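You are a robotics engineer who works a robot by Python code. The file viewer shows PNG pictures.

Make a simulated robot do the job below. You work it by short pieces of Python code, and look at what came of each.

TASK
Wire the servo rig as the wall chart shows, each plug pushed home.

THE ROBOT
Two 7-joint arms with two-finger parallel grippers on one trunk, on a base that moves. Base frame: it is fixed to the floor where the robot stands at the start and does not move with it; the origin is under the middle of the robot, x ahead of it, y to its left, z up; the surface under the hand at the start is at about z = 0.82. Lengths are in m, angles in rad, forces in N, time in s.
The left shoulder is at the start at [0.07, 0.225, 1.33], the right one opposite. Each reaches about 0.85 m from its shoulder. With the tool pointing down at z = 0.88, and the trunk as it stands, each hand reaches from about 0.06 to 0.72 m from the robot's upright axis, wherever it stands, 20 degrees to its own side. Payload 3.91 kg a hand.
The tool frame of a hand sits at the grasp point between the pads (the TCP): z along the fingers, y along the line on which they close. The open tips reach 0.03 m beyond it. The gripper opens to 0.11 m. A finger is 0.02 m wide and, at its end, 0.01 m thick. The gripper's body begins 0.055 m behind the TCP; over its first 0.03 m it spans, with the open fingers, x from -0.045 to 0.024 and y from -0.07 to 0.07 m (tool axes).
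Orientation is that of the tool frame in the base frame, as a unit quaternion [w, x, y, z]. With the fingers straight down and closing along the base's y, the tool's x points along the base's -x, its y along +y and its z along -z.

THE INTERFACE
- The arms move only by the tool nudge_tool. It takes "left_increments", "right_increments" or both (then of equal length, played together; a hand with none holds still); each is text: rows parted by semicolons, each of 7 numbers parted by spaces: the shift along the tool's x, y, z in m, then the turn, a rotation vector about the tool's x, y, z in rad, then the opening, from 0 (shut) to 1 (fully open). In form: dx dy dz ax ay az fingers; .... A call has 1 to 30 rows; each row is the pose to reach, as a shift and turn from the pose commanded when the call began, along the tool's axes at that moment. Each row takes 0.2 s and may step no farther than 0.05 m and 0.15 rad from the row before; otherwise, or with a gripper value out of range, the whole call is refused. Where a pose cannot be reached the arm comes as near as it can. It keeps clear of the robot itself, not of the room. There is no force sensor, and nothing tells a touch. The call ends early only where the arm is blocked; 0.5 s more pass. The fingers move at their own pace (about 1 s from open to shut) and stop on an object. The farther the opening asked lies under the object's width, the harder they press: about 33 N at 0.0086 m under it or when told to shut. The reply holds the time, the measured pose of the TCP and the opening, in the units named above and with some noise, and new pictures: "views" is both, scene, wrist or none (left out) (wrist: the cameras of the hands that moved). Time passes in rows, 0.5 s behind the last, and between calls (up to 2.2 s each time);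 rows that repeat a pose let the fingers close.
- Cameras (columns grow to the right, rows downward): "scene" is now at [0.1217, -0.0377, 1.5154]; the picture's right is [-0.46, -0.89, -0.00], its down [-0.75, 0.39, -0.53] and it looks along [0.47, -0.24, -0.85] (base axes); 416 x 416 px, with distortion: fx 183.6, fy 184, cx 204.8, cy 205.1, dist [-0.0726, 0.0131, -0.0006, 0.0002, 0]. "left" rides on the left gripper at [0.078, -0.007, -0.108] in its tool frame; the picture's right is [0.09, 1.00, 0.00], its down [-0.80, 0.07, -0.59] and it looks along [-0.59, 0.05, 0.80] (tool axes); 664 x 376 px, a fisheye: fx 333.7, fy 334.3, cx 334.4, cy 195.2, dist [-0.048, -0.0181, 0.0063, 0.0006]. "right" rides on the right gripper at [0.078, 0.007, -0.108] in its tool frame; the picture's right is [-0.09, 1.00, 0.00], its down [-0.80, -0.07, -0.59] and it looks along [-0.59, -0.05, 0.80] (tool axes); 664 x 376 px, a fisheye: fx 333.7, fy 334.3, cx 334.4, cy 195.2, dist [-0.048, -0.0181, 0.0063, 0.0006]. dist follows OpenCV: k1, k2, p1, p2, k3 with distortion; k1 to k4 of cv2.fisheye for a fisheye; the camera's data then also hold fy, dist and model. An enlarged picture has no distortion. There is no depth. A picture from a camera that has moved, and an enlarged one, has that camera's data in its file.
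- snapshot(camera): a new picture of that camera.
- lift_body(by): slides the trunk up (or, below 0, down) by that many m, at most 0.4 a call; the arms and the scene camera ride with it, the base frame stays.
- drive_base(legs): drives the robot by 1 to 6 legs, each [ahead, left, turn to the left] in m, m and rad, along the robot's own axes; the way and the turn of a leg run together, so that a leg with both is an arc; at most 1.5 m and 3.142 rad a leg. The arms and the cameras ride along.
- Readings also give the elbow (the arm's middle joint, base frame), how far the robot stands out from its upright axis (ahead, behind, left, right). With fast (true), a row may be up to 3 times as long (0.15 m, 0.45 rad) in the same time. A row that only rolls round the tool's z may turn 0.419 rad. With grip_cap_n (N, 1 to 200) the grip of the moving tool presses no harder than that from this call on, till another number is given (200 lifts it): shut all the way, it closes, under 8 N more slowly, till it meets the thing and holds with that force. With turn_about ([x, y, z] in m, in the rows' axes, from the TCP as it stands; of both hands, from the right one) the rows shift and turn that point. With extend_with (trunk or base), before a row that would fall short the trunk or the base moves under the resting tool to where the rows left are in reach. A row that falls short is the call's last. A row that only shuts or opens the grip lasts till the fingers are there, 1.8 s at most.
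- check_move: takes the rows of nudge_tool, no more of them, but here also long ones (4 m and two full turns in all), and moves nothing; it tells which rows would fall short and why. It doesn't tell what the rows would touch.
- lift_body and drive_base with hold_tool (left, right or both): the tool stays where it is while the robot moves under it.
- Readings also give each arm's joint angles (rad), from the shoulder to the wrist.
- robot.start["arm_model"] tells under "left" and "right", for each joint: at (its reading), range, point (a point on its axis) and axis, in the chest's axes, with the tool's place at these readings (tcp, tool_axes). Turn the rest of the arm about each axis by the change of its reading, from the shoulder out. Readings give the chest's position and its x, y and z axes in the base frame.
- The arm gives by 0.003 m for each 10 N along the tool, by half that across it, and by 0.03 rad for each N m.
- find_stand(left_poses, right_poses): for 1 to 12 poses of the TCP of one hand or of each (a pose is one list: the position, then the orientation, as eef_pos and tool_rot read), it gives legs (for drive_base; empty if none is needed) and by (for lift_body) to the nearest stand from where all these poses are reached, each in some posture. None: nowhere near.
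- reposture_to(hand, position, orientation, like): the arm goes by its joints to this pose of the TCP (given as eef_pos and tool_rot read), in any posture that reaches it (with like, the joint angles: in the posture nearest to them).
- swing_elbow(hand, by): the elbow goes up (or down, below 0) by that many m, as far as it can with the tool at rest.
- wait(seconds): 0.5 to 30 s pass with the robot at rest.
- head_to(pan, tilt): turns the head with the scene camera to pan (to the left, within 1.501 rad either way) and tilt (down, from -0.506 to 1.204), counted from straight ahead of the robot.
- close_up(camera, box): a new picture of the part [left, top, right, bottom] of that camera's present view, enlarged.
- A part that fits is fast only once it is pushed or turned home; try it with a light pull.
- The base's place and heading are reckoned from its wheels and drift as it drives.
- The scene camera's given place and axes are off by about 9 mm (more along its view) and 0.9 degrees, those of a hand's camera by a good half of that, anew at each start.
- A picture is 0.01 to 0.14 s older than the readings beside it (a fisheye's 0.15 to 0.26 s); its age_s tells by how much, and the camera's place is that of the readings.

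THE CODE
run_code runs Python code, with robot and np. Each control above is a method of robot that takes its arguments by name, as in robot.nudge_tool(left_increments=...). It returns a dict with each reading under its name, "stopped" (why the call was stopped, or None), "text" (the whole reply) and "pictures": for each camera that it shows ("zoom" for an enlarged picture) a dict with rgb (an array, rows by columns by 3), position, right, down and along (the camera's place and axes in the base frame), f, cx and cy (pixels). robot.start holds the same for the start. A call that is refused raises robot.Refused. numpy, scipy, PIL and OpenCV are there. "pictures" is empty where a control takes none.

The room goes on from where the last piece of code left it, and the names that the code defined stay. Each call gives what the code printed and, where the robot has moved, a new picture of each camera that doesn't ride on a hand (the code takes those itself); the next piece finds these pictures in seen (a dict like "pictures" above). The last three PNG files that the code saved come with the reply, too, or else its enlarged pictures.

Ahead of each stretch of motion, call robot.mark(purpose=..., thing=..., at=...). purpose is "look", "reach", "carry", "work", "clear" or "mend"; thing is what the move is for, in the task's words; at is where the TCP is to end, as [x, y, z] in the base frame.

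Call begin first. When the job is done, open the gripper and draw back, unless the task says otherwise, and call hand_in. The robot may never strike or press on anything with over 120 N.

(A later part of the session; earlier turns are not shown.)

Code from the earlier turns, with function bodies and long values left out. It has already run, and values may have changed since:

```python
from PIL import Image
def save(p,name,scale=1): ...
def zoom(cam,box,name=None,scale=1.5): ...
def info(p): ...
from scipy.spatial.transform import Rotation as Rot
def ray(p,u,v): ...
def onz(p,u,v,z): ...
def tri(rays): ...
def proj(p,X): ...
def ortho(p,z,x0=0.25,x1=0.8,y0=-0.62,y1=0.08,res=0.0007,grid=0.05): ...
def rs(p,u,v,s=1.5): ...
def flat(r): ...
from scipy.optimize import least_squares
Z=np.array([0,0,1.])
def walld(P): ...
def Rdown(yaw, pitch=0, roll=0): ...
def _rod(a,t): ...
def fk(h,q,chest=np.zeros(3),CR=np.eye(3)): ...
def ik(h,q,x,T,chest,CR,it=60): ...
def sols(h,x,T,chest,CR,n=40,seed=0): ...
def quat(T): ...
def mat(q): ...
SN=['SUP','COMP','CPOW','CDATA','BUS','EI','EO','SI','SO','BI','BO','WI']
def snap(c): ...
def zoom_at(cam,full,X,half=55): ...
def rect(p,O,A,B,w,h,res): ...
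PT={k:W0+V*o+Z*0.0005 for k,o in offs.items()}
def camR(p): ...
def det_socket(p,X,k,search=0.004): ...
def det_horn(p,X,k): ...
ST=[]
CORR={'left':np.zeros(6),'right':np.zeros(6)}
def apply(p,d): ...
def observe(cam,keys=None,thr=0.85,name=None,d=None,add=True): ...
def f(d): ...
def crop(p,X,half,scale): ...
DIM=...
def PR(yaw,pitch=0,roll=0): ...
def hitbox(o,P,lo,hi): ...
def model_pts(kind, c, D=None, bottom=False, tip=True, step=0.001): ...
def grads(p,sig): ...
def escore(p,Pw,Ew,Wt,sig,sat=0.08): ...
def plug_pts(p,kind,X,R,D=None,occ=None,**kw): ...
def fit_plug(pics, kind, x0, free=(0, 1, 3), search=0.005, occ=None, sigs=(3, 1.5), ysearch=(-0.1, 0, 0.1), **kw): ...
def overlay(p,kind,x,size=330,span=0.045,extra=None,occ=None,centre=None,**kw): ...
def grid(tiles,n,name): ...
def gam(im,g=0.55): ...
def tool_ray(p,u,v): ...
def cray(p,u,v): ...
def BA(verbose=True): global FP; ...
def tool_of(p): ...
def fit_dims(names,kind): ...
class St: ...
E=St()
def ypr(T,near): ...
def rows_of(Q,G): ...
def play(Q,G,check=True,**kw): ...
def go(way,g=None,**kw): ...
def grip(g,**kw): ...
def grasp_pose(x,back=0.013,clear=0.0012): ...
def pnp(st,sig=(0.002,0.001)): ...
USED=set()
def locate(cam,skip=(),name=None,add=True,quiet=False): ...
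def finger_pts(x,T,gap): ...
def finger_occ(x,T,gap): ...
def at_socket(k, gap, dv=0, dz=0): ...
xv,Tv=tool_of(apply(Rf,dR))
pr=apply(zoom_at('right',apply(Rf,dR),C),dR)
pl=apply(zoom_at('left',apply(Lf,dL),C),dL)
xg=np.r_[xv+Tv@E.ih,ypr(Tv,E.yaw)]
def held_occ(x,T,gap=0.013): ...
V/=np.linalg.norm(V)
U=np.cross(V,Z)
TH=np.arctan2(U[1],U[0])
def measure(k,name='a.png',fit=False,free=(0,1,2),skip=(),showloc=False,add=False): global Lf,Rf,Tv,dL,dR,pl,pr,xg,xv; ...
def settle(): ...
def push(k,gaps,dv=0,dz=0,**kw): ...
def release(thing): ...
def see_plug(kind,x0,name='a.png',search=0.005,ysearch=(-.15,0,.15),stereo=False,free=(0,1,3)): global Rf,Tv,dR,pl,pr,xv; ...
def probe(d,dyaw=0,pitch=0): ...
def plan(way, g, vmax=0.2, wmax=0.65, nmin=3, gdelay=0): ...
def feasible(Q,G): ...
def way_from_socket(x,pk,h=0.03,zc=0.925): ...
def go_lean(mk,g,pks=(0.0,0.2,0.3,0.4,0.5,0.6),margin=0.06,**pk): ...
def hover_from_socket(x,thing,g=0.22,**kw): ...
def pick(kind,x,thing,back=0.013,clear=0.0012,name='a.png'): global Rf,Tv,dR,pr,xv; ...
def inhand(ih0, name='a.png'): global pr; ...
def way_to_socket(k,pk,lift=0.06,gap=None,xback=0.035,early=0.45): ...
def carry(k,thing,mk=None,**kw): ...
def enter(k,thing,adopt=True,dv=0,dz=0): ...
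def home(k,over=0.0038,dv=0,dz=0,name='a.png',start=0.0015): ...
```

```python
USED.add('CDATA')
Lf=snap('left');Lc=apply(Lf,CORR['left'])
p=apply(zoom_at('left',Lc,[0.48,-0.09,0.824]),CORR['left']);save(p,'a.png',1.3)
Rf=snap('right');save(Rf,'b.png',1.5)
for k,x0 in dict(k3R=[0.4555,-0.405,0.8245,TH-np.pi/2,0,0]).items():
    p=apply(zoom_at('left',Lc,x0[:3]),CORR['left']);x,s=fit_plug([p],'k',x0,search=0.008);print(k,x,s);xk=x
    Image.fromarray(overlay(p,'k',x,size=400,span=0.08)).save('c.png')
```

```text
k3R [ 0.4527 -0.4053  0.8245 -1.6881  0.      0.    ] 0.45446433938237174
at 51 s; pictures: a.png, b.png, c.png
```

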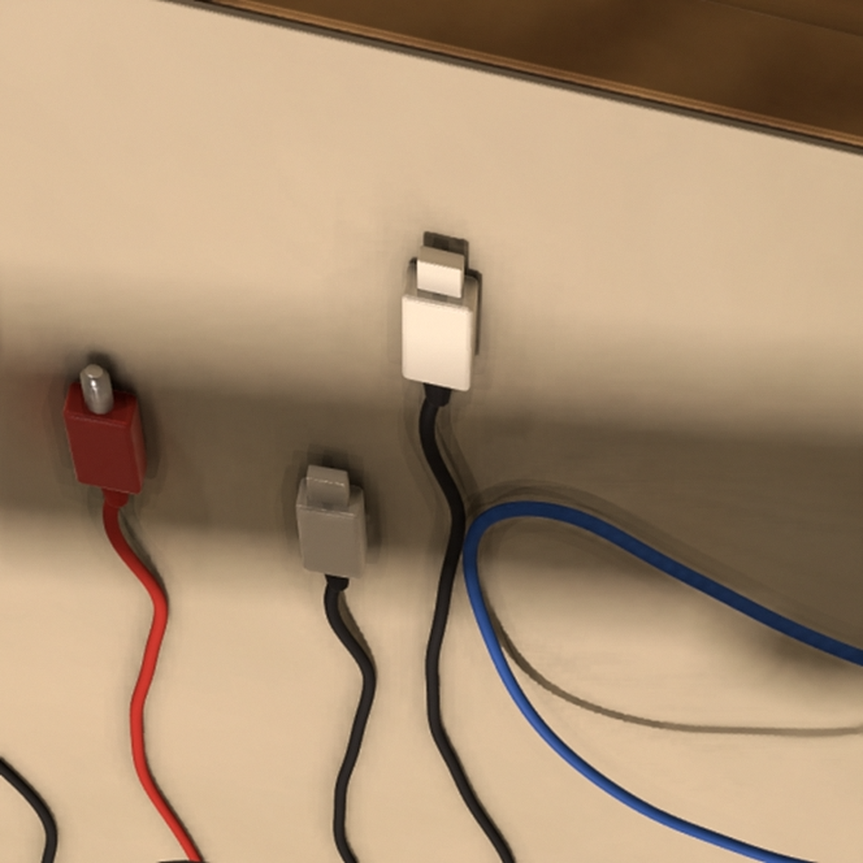

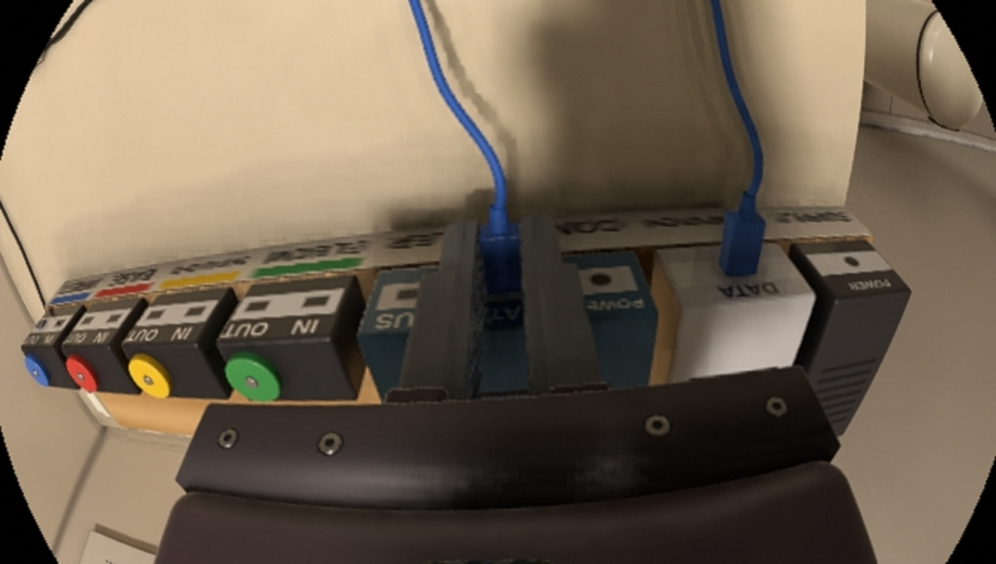

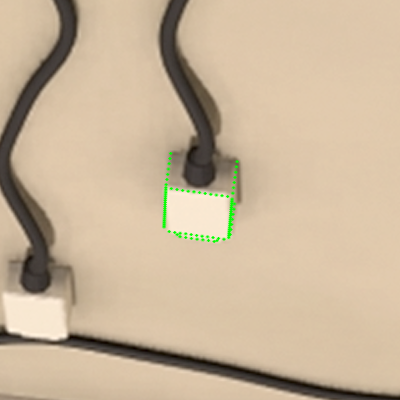

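```python
xk=np.r_[0.4776,-0.0345,0.8245,1.51,0,0]
release('blue plug in CONTROLLER DATA')
E.x=E.x.copy()
if hover_from_socket(xk,'left plug of the first black bus lead'):
    xk=see_plug('k',xk,stereo=True);save(Rf,'b.png',1.5)
```

```text
gap 0.0168 None
lean 0.26
t 56.0 aim [ 0.4768 -0.0475  0.8812] read [0.4741, -0.0487, 0.8814] gap 0.024 q [-0.031, 0.049, -0.232, 1.789, 0.227, -1.749, -1.499] elbow [0.1219, -0.1151, 1.0324] stopped None
right e [ 1.9  0.2 -0.2 -0.6 -0.7  0.3] {'SUP': 0.03, 'CPOW': 0.02}
tool-aim [-0.8 -1.5  0.4] 
flat [ 0.4779 -0.0347  0.8245  1.4446  0.      0.    ] 0.67 
free [ 0.478  -0.0344  0.824   1.4442 -0.0154 -0.016 ] 0.67
stereo [ 0.478  -0.0343  0.8239  1.4408  0.      0.    ] 0.55
at 57 s; pictures: scene, a.png, b.png
```

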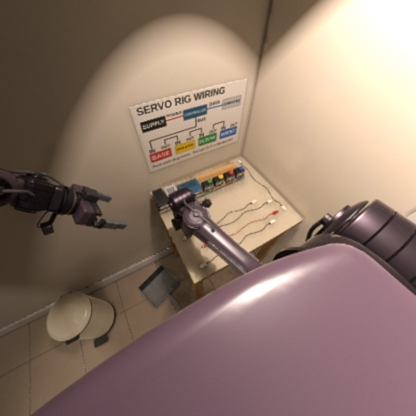

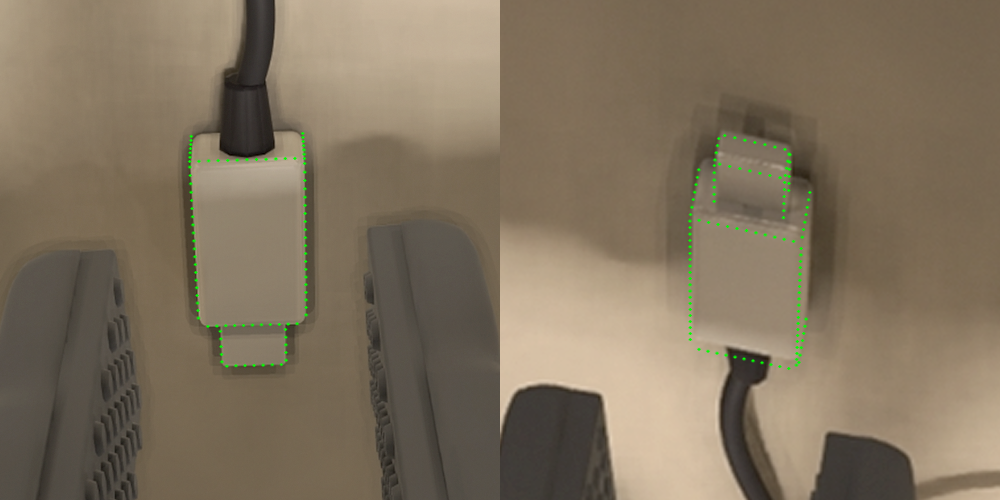

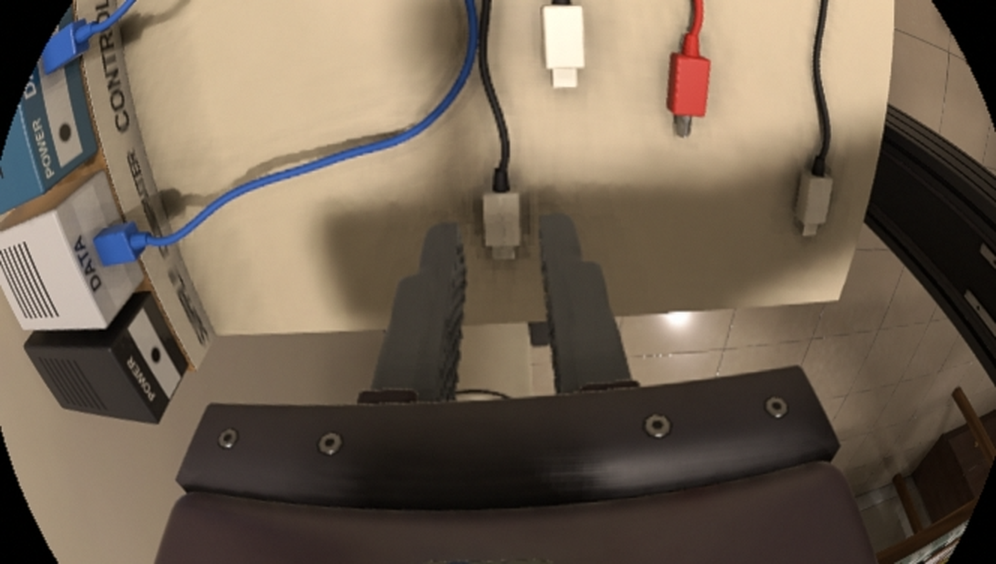

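```python
ok=pick('k',xk,'left plug of the first black bus lead',back=0.0135,name='b.png')
if ok and carry('BUS','bus plug to CONTROLLER BUS',lift=0.07,early=0.35):
    measure('BUS',fit=True,showloc=True);save(Lf,'c.png',1.5)
```

```text
t 57.6 aim [ 0.4762 -0.0481  0.8512] read [0.474, -0.0487, 0.8517] gap 0.024 q [-0.04, 0.033, -0.223, 1.709, 0.241, -1.669, -1.47] elbow [0.1171, -0.1086, 1.032] stopped None
gap 0.0117 None
in hand [-12.98  -0.05  26.6 ] 0.65
lean 0.26
t 62.5 aim [ 0.5929 -0.1979  0.892 ] read [0.5924, -0.1977, 0.8907] gap 0.0117 q [0.41, 0.098, 0.0, 1.262, 0.731, -1.702, -0.679] elbow [0.2478, -0.1366, 1.0634] stopped None
right e [ 0.3  1.2  1.4  0.8 -0.2  0.3] {'SUP': 0.04, 'CPOW': 0.05, 'EO': 0.08, 'SI': 0.01, 'SO': 0.02, 'BI': 0.02, 'BO': 0.01, 'WI': 0.01}
left e [ 0.4  0.2 -0.4 -0.  -0.7 -0.4] {'SUP': 0.07, 'CPOW': 0.08}
tool-aim(UVZ mm) [ 0.28  0.06 -0.63] ypr-TH [ 0.0043  0.0016 -0.0024] | in hand [-12.57   0.16  26.03] pitch 0.0 score 0.47 | nose-socket [-4.18  0.29 -0.09] face gap 11.18
at 63 s; pictures: scene, b.png, a.png, c.png
```

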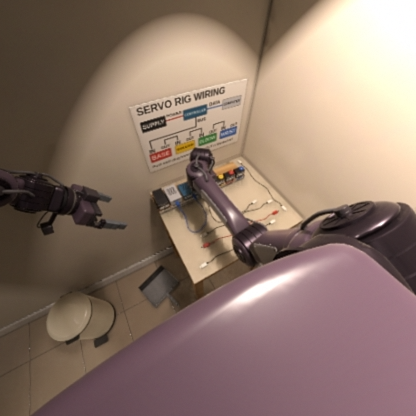

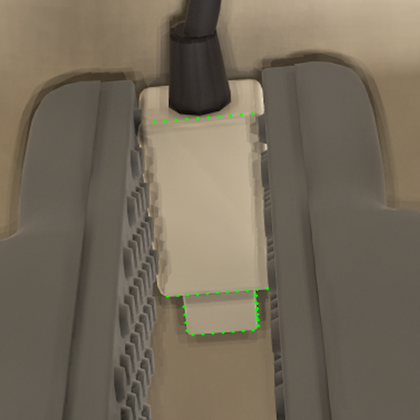

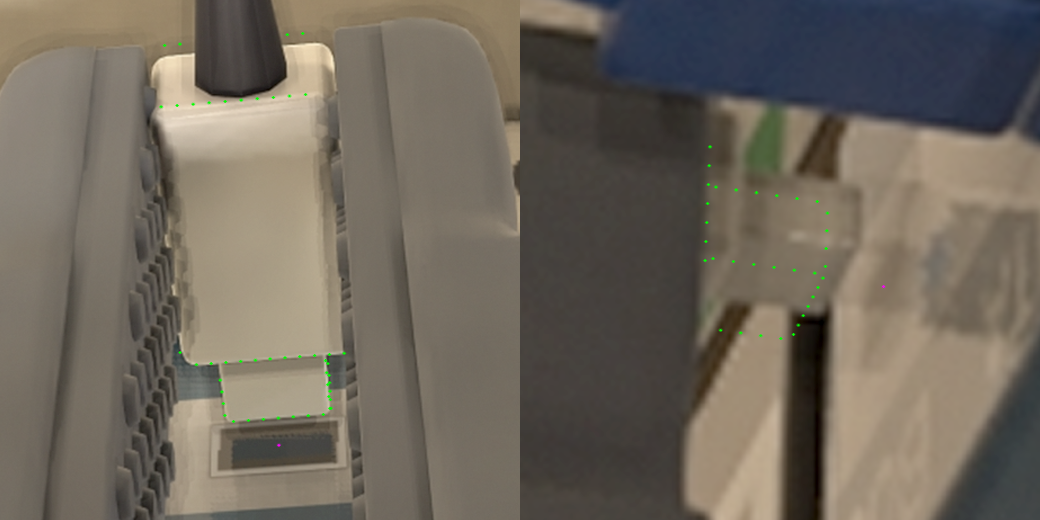

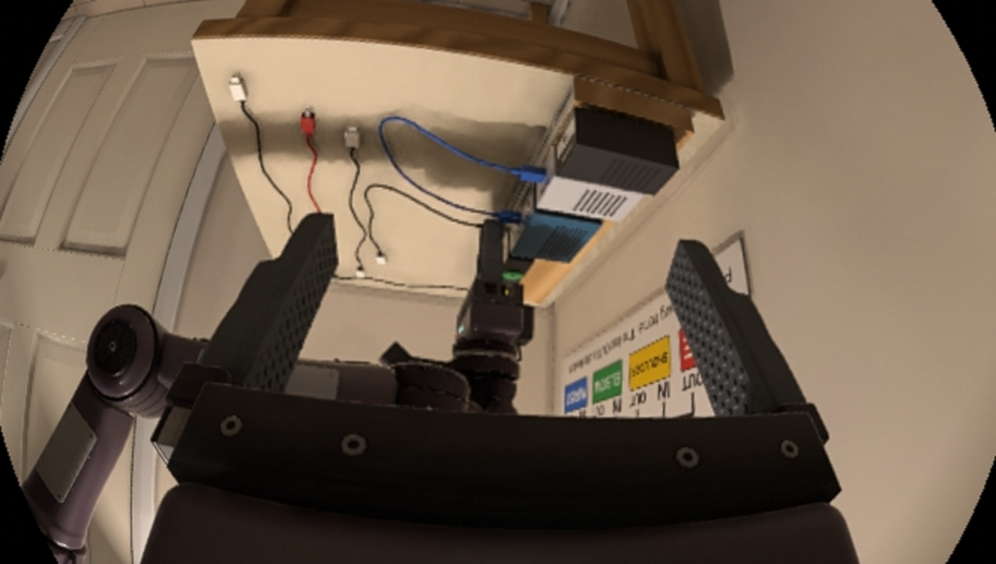

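```python
def depth_scan(show=True,rng=0.003):
    global xg
    occ=held_occ(xv,Tv);D=DIM[E.kind];R=PR(*xg[3:]);nose=xg[:3]+R@[D['TL']*0.7,0,D['TH']/2];dr=nose-pr['position'];dr/=np.linalg.norm(dr)
    P,E_,Wt,T=plug_pts(pl,E.kind,xg[:3],R,occ=occ,step=0.0004,bottom=True);P,E_,Wt=P[T],E_[T],Wt[T]
    ss=np.arange(-rng,rng+1e-9,0.0001);sc=np.array([escore(pl,P@R.T+xg[:3]+dr*s,E_@R.T,Wt,1.2)/Wt.sum() for s in ss])
    s=ss[sc.argmax()];print('scan',np.round(sc[::3],2),'best',round(s*1000,1),round(sc.max(),2))
    xg=xg.copy();xg[:3]+=dr*s
    return report()
def report(name='a.png'):
    D=DIM[E.kind];nose=xg[:3]+PR(*xg[3:])@[D['TL'],0,0];k=min(SN,key=lambda k:np.linalg.norm(PT[k]-nose));occ=held_occ(xv,Tv);d=np.array([U,V,Z])@(nose-PT[k])
    print(k,'in hand',np.round(Tv.T@(xg[:3]-xv)*1000,2),'nose-socket',np.round(d*1000,2))
    w,h={'k':(.0097,.0053),'b':(.01,.004),'r':(.007,.007)}[E.kind];ex=np.array([PT[k]+V*a*w/2+Z*b*h/2 for a in(-1,1) for b in(-1,1)]+[PT[k]])
    grid([overlay(pr,E.kind,xg,size=520,span=0.038,occ=occ,centre=xg[:3]-U*0.005,extra=ex,bottom=True),overlay(pl,E.kind,xg,size=520,span=0.026,occ=occ,centre=nose,extra=ex,bottom=True)],2,name)
    return d
depth_scan()
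```

```text
scan [0.24 0.25 0.27 0.28 0.29 0.29 0.29 0.29 0.29 0.3  0.31 0.32 0.32 0.3  0.3  0.33 0.36 0.37 0.36 0.36 0.36] best 2.0 0.37
BUS in hand [-13.77   0.07  27.62] nose-socket [-2.97  0.2  -1.68]
at 63 s; pictures: a.png
```

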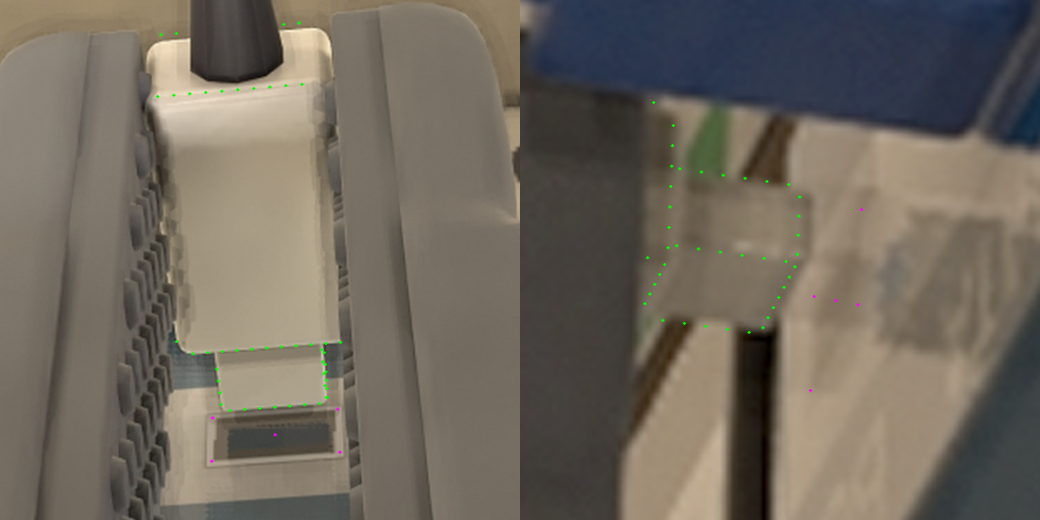

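```python
E.ih=np.array([-0.0140,0.00007,0.0278])
def enter(k,thing,adopt=True,dv=0,dz=0):
    if adopt: E.ih=Tv.T@(xg[:3]-xv)
    E.x,E.T=xv,Tv;TL=DIM[E.kind]['TL'];g0=-(xv+Tv@E.ih-PT[k])@U
    robot.mark(purpose='work',thing=thing,at=at_socket(k,0)[0].round(4).tolist())
    if not push(k,[min(g0-0.0004,TL+0.0028),TL+0.0012,TL-0.0008,TL-0.0028],dv=dv,dz=dz): return None
    settle();return measure(k,skip=[k])
d=enter('BUS','push the bus plug home in CONTROLLER BUS',adopt=False)
```

```text
t 64.0 aim [ 0.5986 -0.1985  0.8932] read [0.5954, -0.1988, 0.8932] gap 0.0117 q [0.428, 0.098, 0.0, 1.241, 0.724, -1.703, -0.675] elbow [0.2517, -0.1348, 1.0681] stopped None
tool-aim(UVZ mm) [-1.69 -0.05  0.41] ypr-TH [ 0.0044  0.0035 -0.0023] | in hand [-14.     0.07  27.8 ] pitch 0.0 score 0 | nose-socket [ 1.02 -0.02  0.34] face gap 5.98
at 65 s; pictures: scene, a.png
```

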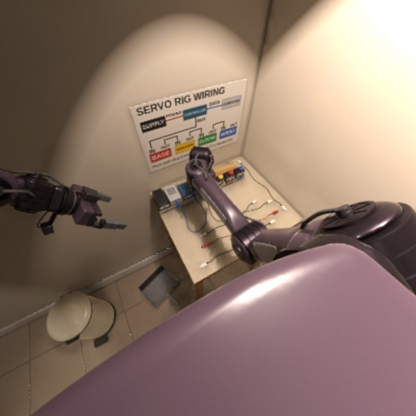

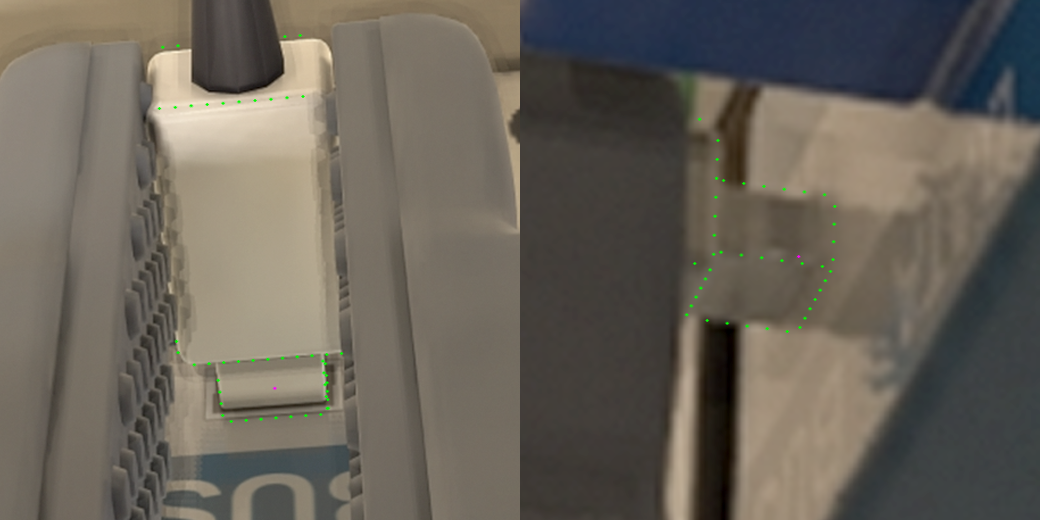

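```python
push('BUS',[0.0025,0.001],dz=-0.0002);settle()
d=measure('BUS',skip=['BUS'],name=None)
if d[0]>0.002:
    d=home('BUS',dz=-0.0002,start=0,over=0.004)
```

```text
t 65.1 aim [ 0.6018 -0.1988  0.893 ] read [0.5985, -0.1984, 0.8943] gap 0.0117 q [0.445, 0.096, 0.002, 1.215, 0.719, -1.702, -0.672] elbow [0.2558, -0.1314, 1.0674] stopped None
tool-aim(UVZ mm) [-2.22  0.21  0.78] ypr-TH [ 0.0036  0.0117 -0.0015] | in hand [-14.     0.07  27.8 ] pitch 0.0 score 0 | nose-socket [3.45 0.24 0.34] face gap 3.55
t 67.3 aim [ 0.6015 -0.1988  0.893 ] read [0.6025, -0.1986, 0.8949] gap 0.0117 q [0.443, 0.091, 0.014, 1.223, 0.716, -1.693, -0.677] elbow [0.2589, -0.1327, 1.0697] stopped None
tool-aim(UVZ mm) [1.25 0.1  0.54] ypr-TH [ 0.0039 -0.0015  0.0038] | in hand [-14.     0.07  27.8 ] pitch 0.0 score 0 | nose-socket [7.   0.29 0.37] face gap 0.0
at 68 s; pictures: scene, a.png
```

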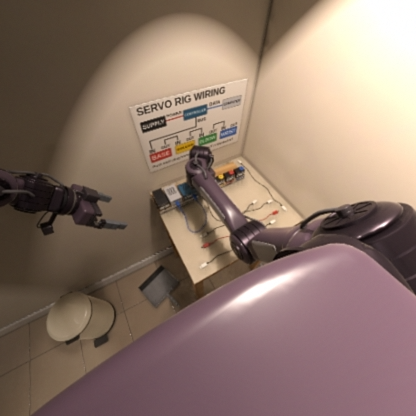

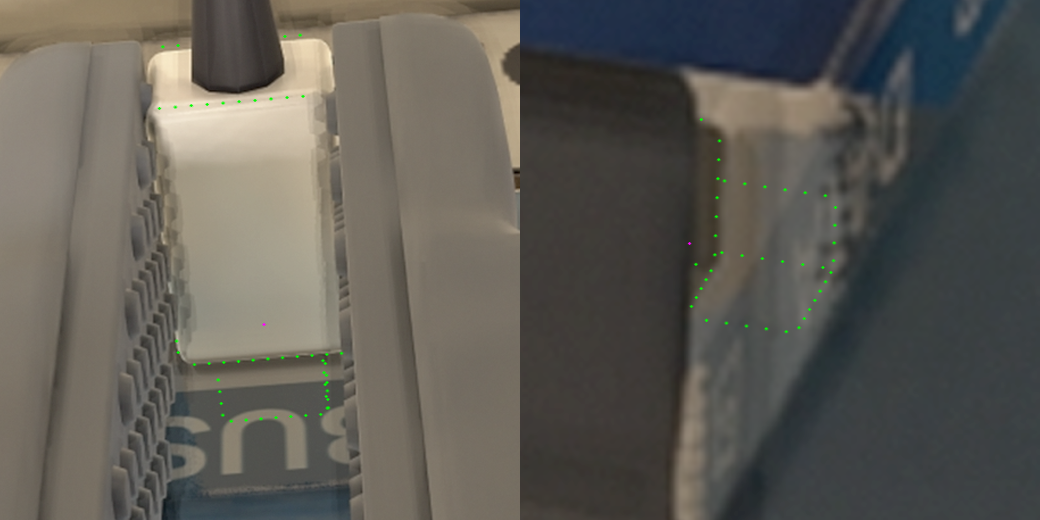

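```python
USED.add('BUS')
def find_left(kind,x0,name='c.png',search=0.008,ysearch=(-.3,-.15,0,.15,.3)):
    Lc=apply(snap('left'),CORR['left']);p=apply(zoom_at('left',Lc,x0[:3]),CORR['left'])
    x,s=fit_plug([p],kind,x0,search=search,ysearch=ysearch);print('left finds',x,round(s,2))
    Image.fromarray(overlay(p,kind,x,size=400,span=0.12)).save(name);return x,s
xk,s=find_left('k',np.r_[0.4527,-0.4053,0.8245,-1.688,0,0])
if s>0.38:
    release('bus plug in CONTROLLER BUS')
    if hover_from_socket(xk,'right plug of the first black bus lead'):
        xk=see_plug('k',xk,stereo=True);save(Rf,'b.png',1.5)
```

```text
left finds [ 0.4526 -0.4082  0.8245 -1.581   0.      0.    ] 0.41
gap 0.0168 None
lean 0.26
t 73.4 aim [ 0.4527 -0.3952  0.8812] read [0.4522, -0.3957, 0.8813] gap 0.0238 q [0.162, 0.182, 0.574, 1.471, 0.475, -1.719, 0.513] elbow [0.1737, -0.1728, 1.0438] stopped None
right e [ 2.1  0.4  0.6  1.5 -0.6 -1.8] {'SO': 0.02, 'BI': 0.03, 'BO': 0.04, 'WI': 0.02}
tool-aim [0.2 0.  0.2] 
flat [ 0.453  -0.4051  0.8245 -1.4814  0.      0.    ] 0.63 
free [ 0.4532 -0.4032  0.8277 -1.4943  0.0131 -0.0306] 0.68
stereo [ 0.453  -0.4057  0.8235 -1.4821  0.      0.    ] 0.55
at 74 s; pictures: scene, c.png, a.png, b.png
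```

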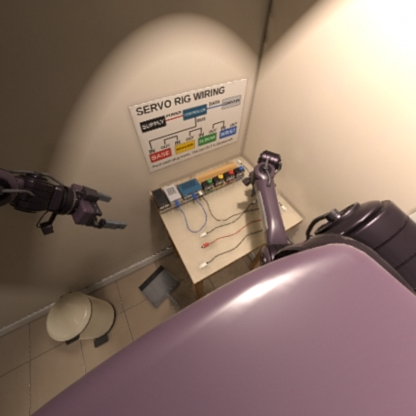

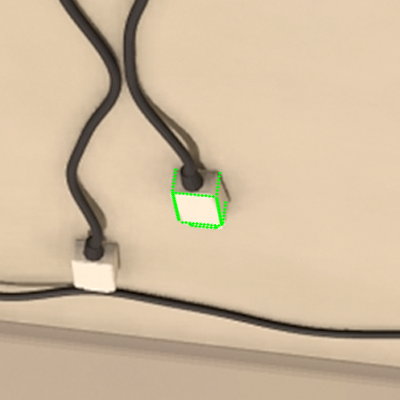

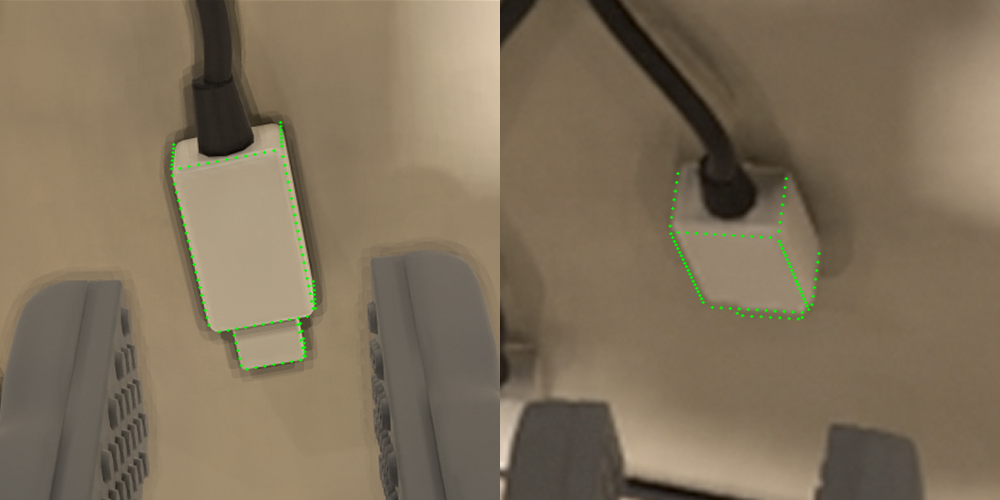

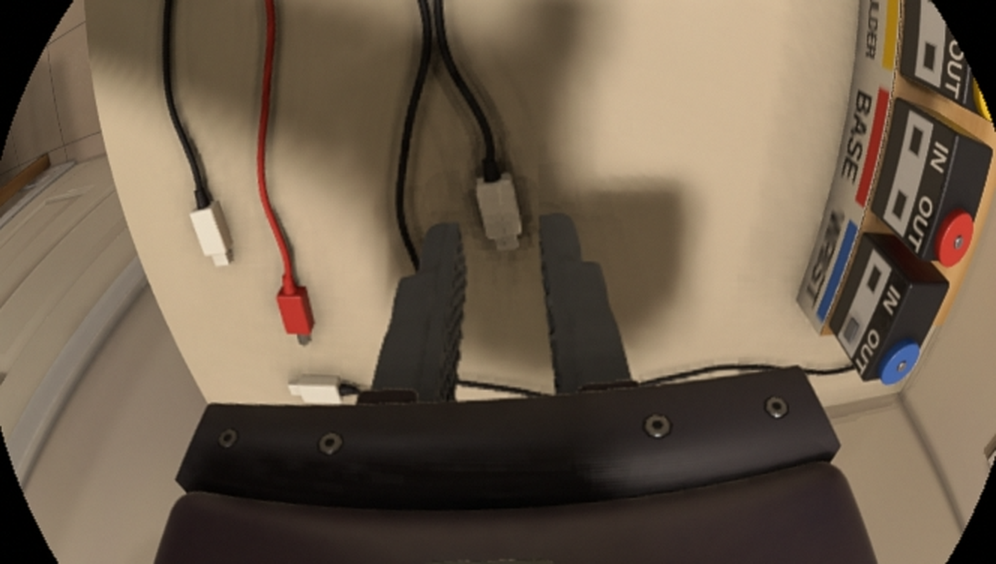

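```python
ok=pick('k',xk,'right plug of the first black bus lead',back=0.0138,clear=0.001,name='b.png')
def premeasure(k):
    global xg
    measure(k,fit=False,showloc=True,name=None)
    occ=held_occ(xv,Tv);xg,s=fit_plug([pr],E.kind,xg,free=(0,1),search=0,occ=occ,sigs=(3,1.5),step=0.0005)
    return depth_scan()
if ok and carry('BI','bus plug to BASE IN',lift=0.055,early=0.4):
    premeasure('BI');save(Lf,'c.png',1.5)
```

```text
t 75.1 aim [ 0.4518 -0.3913  0.851 ] read [0.4497, -0.3927, 0.8502] gap 0.0238 q [0.166, 0.148, 0.595, 1.408, 0.426, -1.634, 0.447] elbow [0.1761, -0.1606, 1.0374] stopped None
gap 0.0119 None
in hand [-14.15   0.02  26.4 ] 0.64
lean 0.26
t 80.1 aim [ 0.5777 -0.3514  0.8918] read [0.5783, -0.3508, 0.8927] gap 0.0118 q [0.454, 0.229, 0.461, 1.145, -0.136, -1.646, -0.279] elbow [0.2538, -0.1821, 1.0786] stopped None
right e [-0.1  0.   0.7 -0.6  0.3 -1. ] {'CPOW': 0.06, 'EI': 0.07, 'EO': 0.01, 'SI': 0.04, 'SO': 0.16, 'WI': 0.03}
left e [ 1.6  0.2  0.4  0.2 -0.2  0.4] {'SUP': 0.07, 'CPOW': 0.1, 'EI': 0.08, 'EO': 0.03, 'SI': 0.04}
tool-aim(UVZ mm) [0.75 0.21 0.76] ypr-TH [-0.0051  0.0015 -0.    ] | in hand [-14.15   0.02  26.4 ] pitch 0.0 score 0 | nose-socket [-3.29  0.1   0.73] face gap 10.29
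scan [0.36 0.35 0.33 0.31 0.29 0.28 0.27 0.28 0.31 0.33 0.37 0.42 0.47 0.49 0.49 0.46 0.42 0.36 0.31 0.25 0.21] best 1.1 0.49
BI in hand [-14.81  -0.1   27.27] nose-socket [-2.63 -0.03 -0.15]
at 81 s; pictures: scene, b.png, a.png, c.png
```

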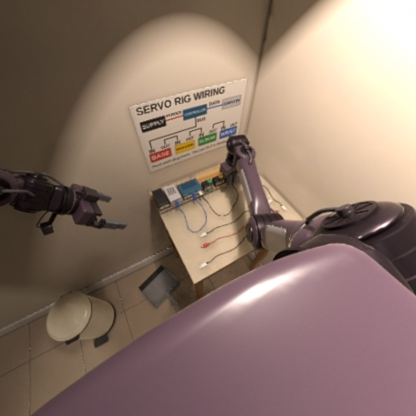

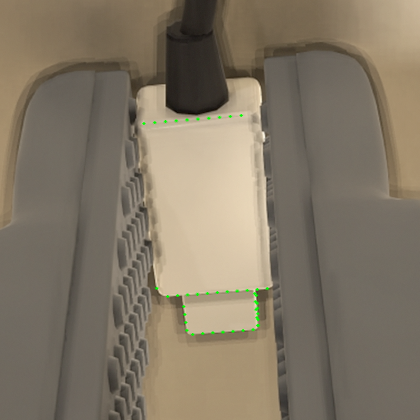

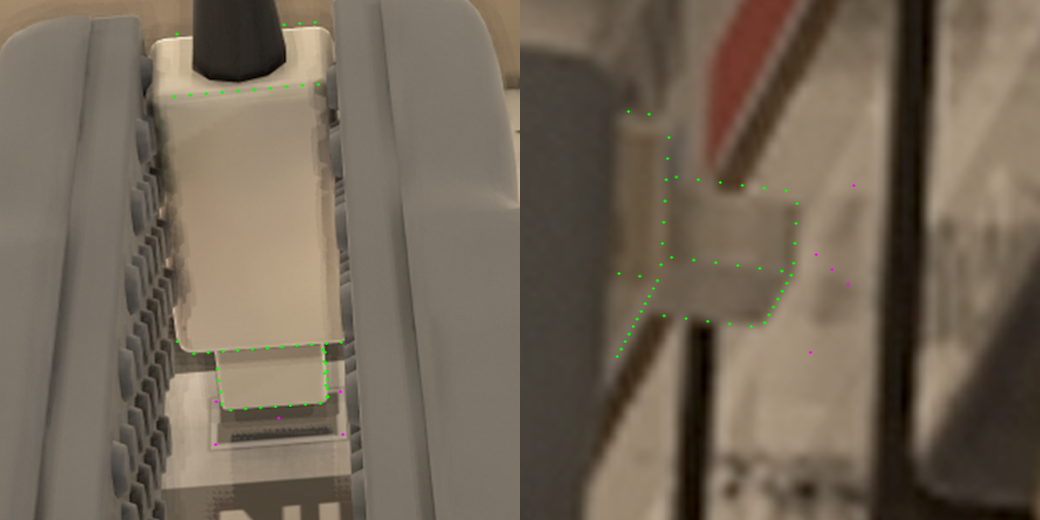

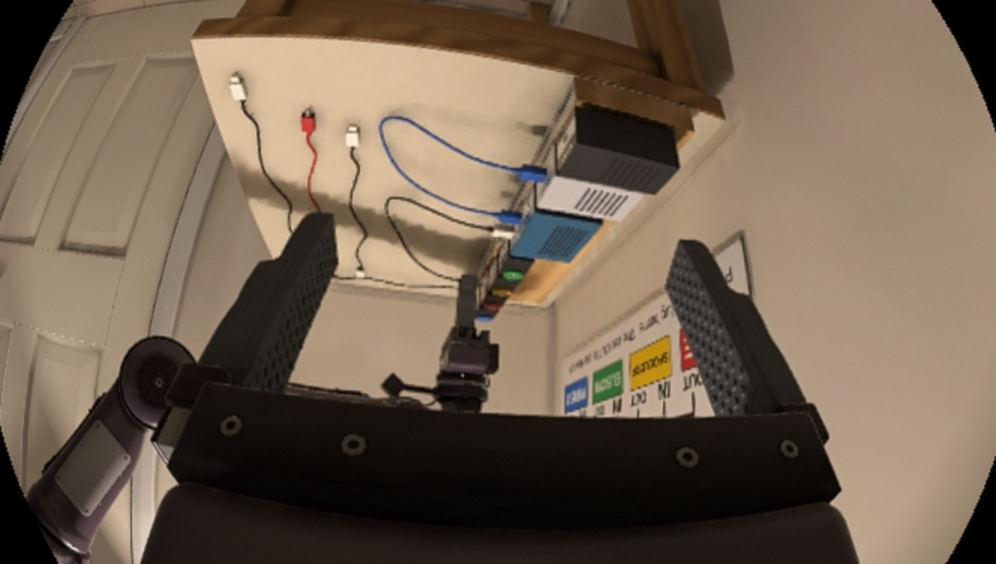

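```python
def insert(k,thing,adopt=True,dv=0.0002,dz=0.0002,over=0.004):
    if adopt: E.ih=Tv.T@(xg[:3]-xv)
    E.x,E.T=xv,Tv;TL=DIM[E.kind]['TL'];g0=-(xv+Tv@E.ih-PT[k])@U
    robot.mark(purpose='work',thing=thing,at=at_socket(k,0)[0].round(4).tolist())
    if not push(k,[min(g0-0.0004,TL+0.0028),TL+0.0012,TL-0.001,TL-0.0032,TL-0.0052],dv=dv,dz=dz): return None
    settle();d=measure(k,skip=[k],name='b.png')
    if d[0]<0.0017: print('NOT SLIDING');return None
    dv2=dv+np.clip((xv-E.x)@V,-.001,.001)*0.6;dz2=dz+np.clip((xv-E.x)@Z-0.0004,-.001,.001)*0.5
    d=home(k,dv=dv2,dz=dz2,start=0,over=over)
    if d is not None and d[0]>TL-0.0006: USED.add(k);return True
    return False
print(insert('BI','push the bus plug home in BASE IN'))
```

```text
t 81.9 aim [ 0.5862 -0.3518  0.8928] read [0.5825, -0.3539, 0.8919] gap 0.0118 q [0.48, 0.241, 0.449, 1.101, -0.138, -1.639, -0.281] elbow [0.2593, -0.1871, 1.0814] stopped None
tool-aim(UVZ mm) [-2.91 -0.29 -0.25] ypr-TH [0.0033 0.0105 0.0014] | in hand [-14.81  -0.1   27.27] pitch 0.0 score 0 | nose-socket [ 2.    0.02 -0.28] face gap 5.0
t 83.9 aim [ 0.5867 -0.352   0.8925] read [0.5869, -0.3528, 0.8921] gap 0.0118 q [0.482, 0.241, 0.449, 1.103, -0.138, -1.63, -0.281] elbow [0.2629, -0.1898, 1.0821] stopped None
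tool-aim(UVZ mm) [ 1.46 -0.37 -0.16] ypr-TH [ 0.0034 -0.0044 -0.0011] | in hand [-14.81  -0.1   27.27] pitch 0.0 score 0 | nose-socket [ 7.28 -0.3  -0.19] face gap -0.28
True
at 84 s; pictures: scene, b.png, a.png
```

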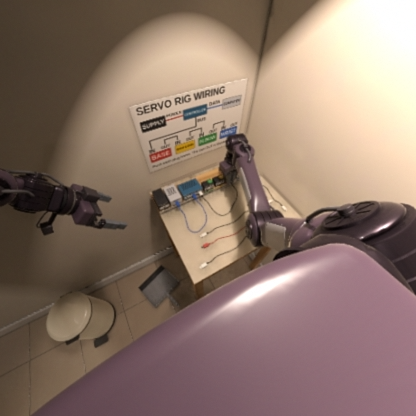

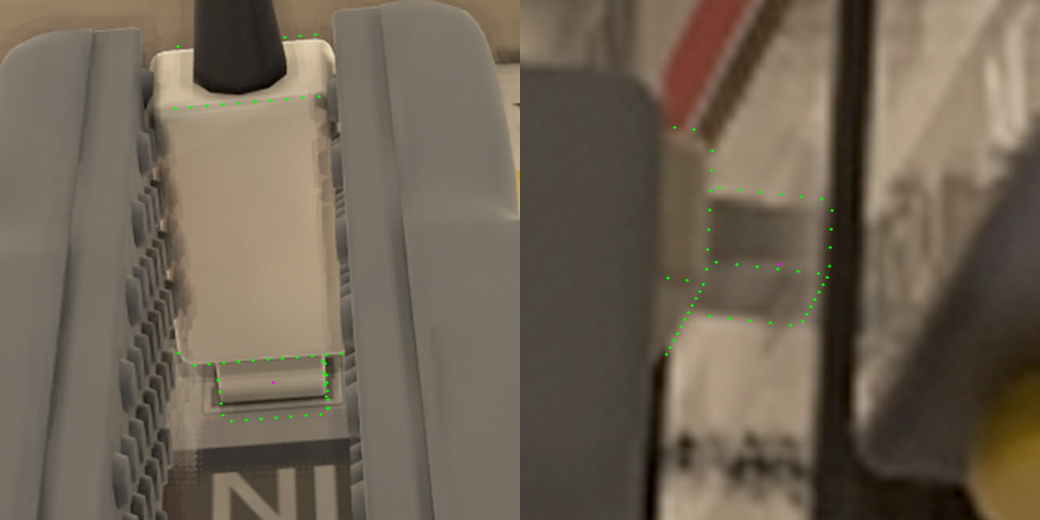

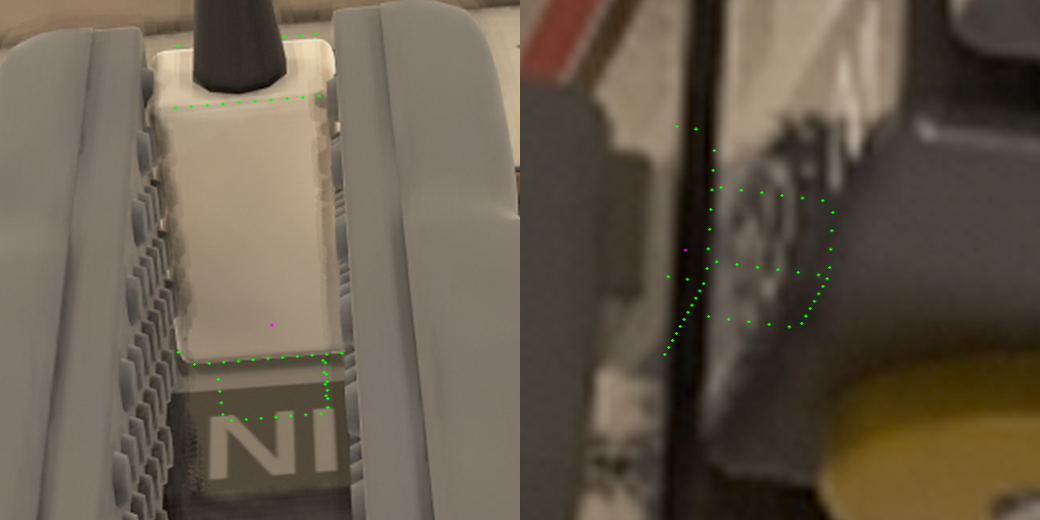

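```python
Lf,dL=locate('left',name='b.png',add=False)
xk,s=find_left('k',np.r_[0.4473,-0.0983,0.8245,1.49,0,0],search=0.005,ysearch=(-.1,0,.1))
release('bus plug in BASE IN')
if hover_from_socket(xk,'left plug of the second black bus lead',zc=0.93):
    xk=see_plug('k',xk,stereo=True);save(Rf,'c.png',1.5)
```

```text
left e [0. 0. 0. 0. 0. 0.] None
left finds [ 0.4444 -0.0988  0.8245  1.4802  0.      0.    ] 0.59
gap 0.017 None
lean 0.0
t 86.5 aim [ 0.4432 -0.1117  0.8812] read [0.583, -0.3522, 0.8965] gap 0.017 q [0.478, 0.239, 0.45, 1.121, -0.14, -1.649, -0.281] elbow [0.262, -0.1859, 1.0793] stopped stopped in row 2 (right hand): the arm was blocked (arm near the robot's body); the commanded pose is now the measured one
time: 86.5
left_eef_pos: [0.5669, 0.1439, 1.0711]
left_tool_rot: [0.207, 0.656, 0.7, -0.192]
left_finger_gap: 0.1103
left_joint angles: [1.477, 0.642, -1.539, 1.621, -1.045, 0.204, 1.075]
left_elbow: [0.3629, 0.5076, 1.3049]
right_eef_pos: [0.583, -0.3522, 0.8965]
right_tool_rot: [-0.001, 0.043, 0.999, 0.0]
right_finger_gap: 0.017
right_joint angles: [0.478, 0.239, 0.45, 1.121, -0.14, -1.649, -0.281]
right_elbow: [0.262, -0.1859, 1.0793]
right joints allow a turn about the tool's z of: [5.934, -4.189]
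trunk travel left (down, up): [-0.825, 0.115]
robot x, y, heading: [0.0419, 0.1207, 0.001]
stands out: [0.596, 0.265, 0.455, 0.529]
chest position: [0.0484, 0.1176, 1.3304]
chest axes: [[1.0, -0.001, -0.0048], [0.001, 1.0, 0.001], [0.0048, -0.001, 1.0]]
head pan, tilt: [-0.599, 0.949]
stopped in row 2 (right hand): the arm was blocked (arm near the robot's body); the commanded pose is now the measured one
at 86 s; pictures: scene, b.png, c.png
```

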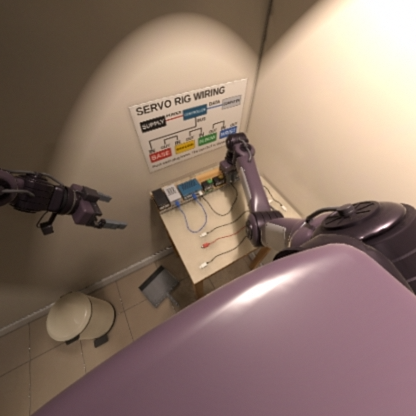

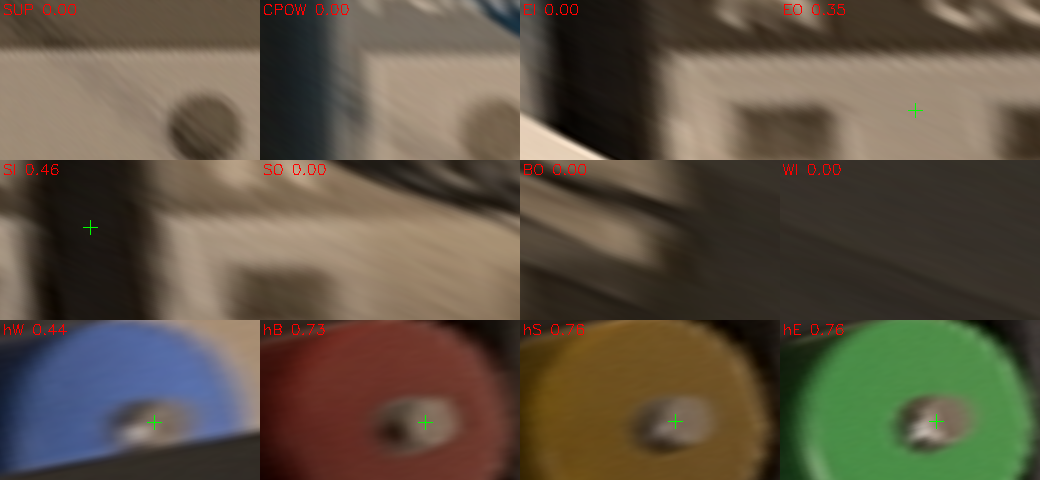

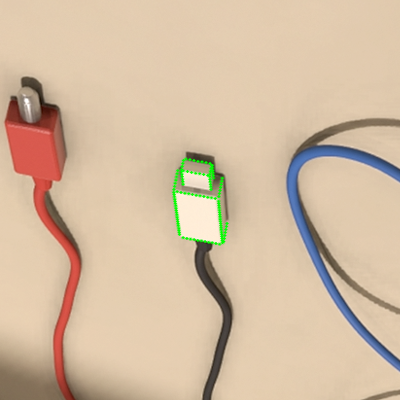

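```python
def d_from(full,R,t):
    R0=camR(full);return np.r_[Rot.from_matrix(R0.T@R).as_rotvec(),R0.T@(t-full['position'])]
s_=[s for s in ST if s['cam']=='left'][-1];q=apply(s_['full'],CORR['left']+s_['e']);LP=[camR(q),q['position']]
def pnp(st,sig=(0.002,0.001),d0=None):
    ks=list(st['obs']);d0=CORR[st['cam']] if d0 is None else d0
    if not ks: st['e']=np.zeros(6);return d0.copy()
    P=np.array([PT[k] for k in ks]);ob=np.array([st['obs'][k] for k in ks]);sg=np.array([(0.0012 if k[0]=='h' else 0.0004 if k in SN else 0.001) for k in ks])
    def f(e):
        d=d0+e;c=(P-st['t']-st['R']@d[3:])@(st['R']@Rot.from_rotvec(d[:3]).as_matrix());c/=np.linalg.norm(c,axis=1)[:,None]
        return np.r_[((c-ob)/sg[:,None]).ravel(),e[:3]/sig[0],e[3:]/sig[1]]
    o=least_squares(f,np.zeros(6),loss='soft_l1',x_scale=0.001);st['e']=o.x
    st['res']=dict(zip(ks,np.round(np.linalg.norm(o.fun[:-6].reshape(-1,3),axis=1)*sg*np.linalg.norm(P-st['t'],axis=1)*1000,2).tolist()))
    return d0+o.x
HK=['hW','hB','hS','hE']
def obs2(cam,keys,d,name=None):
    st=observe(cam,[k for k in keys if k in SN],thr=0.86 if cam=='left' else 0.88,name=name,add=False,d=d)
    st['obs'].update(observe(cam,[k for k in keys if k in HK],thr=0.72 if cam=='left' else 0.8,add=False,d=d)['obs']);return st
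def locate(cam,skip=(),name=None,add=False,quiet=False):
    keys=[k for k in SN+HK if k not in USED and k not in skip]
    starts=[CORR[cam]] if cam=='right' else [d_from(snap('left'),*LP),CORR['left']]
    best=None
    for d0 in starts:
        st=obs2(cam,keys,d0,name);d=pnp(st,d0=d0)
        if st['obs'] and len(st['obs'])<len(keys): st=obs2(cam,keys,d,name);d=pnp(st,d0=d0)
        if best is None or len(st['obs'])>len(best[0]['obs']): best=(st,d)
        if len(st['obs'])>=3: break
    st,d=best
    if cam=='left' and len(st['obs'])>=2: q=apply(st['full'],d);LP[:]=[camR(q),q['position']]
    if not quiet or not st['obs']: print(cam,'e',np.round(st['e']*1000,1),st.get('res'))
    return st['full'],d
def find_left(kind,x0,name='c.png',search=0.008,ysearch=(-.3,-.15,0,.15,.3)):
    Lf,dL=locate('left',quiet=True);Lc=apply(Lf,dL);p=apply(zoom_at('left',Lc,x0[:3]),dL)
    x,s=fit_plug([p],kind,x0,search=search,ysearch=ysearch);print('left finds',x,round(s,2))
    Image.fromarray(overlay(p,kind,x,size=400,span=0.12)).save(name);return x,s
Lf,dL=locate('left');Rf,dR=locate('right');xv,Tv=tool_of(apply(Rf,dR));print(xv,ypr(Tv,TH))
E.x,E.T=xv,Tv;E.yaw=TH;E.g=0.15
xk,s=find_left('k',np.r_[0.4473,-0.0983,0.8245,1.49,0,0],search=0.005,ysearch=(-.1,0,.1))
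_gl=go_lean
def go_lean(mk,g,pks=(0.22,0.3,0.4,0.5,0.6),**kw): return _gl(mk,g,pks=pks,**kw)
def way_from_socket(x,pk,h=0.03,zc=0.925):
    G,o=grasp_pose(x);Hh=G+Z*h;dy=o[0]-E.yaw
    A=E.x+Z*0.015-U*0.002;B=E.x+(Hh-E.x)*0.2;B[2]=zc;C=E.x+(Hh-E.x)*0.75;C[2]=max(Hh[2]+0.02,zc-0.015)
    return [(A,(E.yaw,-0.4*pk,0)),(B,(E.yaw+dy*0.1,-pk,0)),(C,(E.yaw+dy*0.8,-pk*0.9,0)),(Hh,o)]
if hover_from_socket(xk,'left plug of the second black bus lead',zc=0.93):
    xk=see_plug('k',xk,stereo=True);save(Rf,'b.png',1.5)
```

```text
left e [ 1.  -1.1  0.5 -0.4  0.5  1.4] {'SUP': 0.1, 'CPOW': 0.06, 'EI': 0.31, 'EO': 0.07, 'SI': 0.08, 'hW': 0.22, 'hB': 0.12, 'hS': 0.05, 'hE': 0.16}
right e [-0.2  1.8 -0.5  1.6  0.9 -0.8] {'CPOW': 0.01, 'EI': 0.04, 'EO': 0.04, 'SI': 0.04, 'WI': 0.03, 'hW': 0.23, 'hE': 0.32}
[ 0.5845 -0.3519  0.897 ] [-0.0874  0.004  -0.0005]
left finds [ 0.4478 -0.0972  0.8245  1.4818  0.      0.    ] 0.59
lean 0.28
t 91.1 aim [ 0.4467 -0.1101  0.8812] read [0.4458, -0.1112, 0.881] gap 0.0238 q [-0.157, 0.038, -0.045, 1.901, 0.183, -1.737, -1.611] elbow [0.0826, -0.1176, 1.0323] stopped None
right e [ 0.9 -0.5 -0.4 -0.4 -0.1 -1. ] {'CPOW': 0.01, 'EI': 0.02}
tool-aim [ 0.1 -1.5 -1.4] 
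flat [ 0.4468 -0.0987  0.8245  1.4739  0.      0.    ] 0.69 
free [ 0.4468 -0.0989  0.8248  1.474  -0.0001 -0.0073] 0.7
stereo [ 0.447  -0.0983  0.8237  1.4737  0.      0.    ] 0.5
at 92 s; pictures: scene, c.png, a.png, b.png
```

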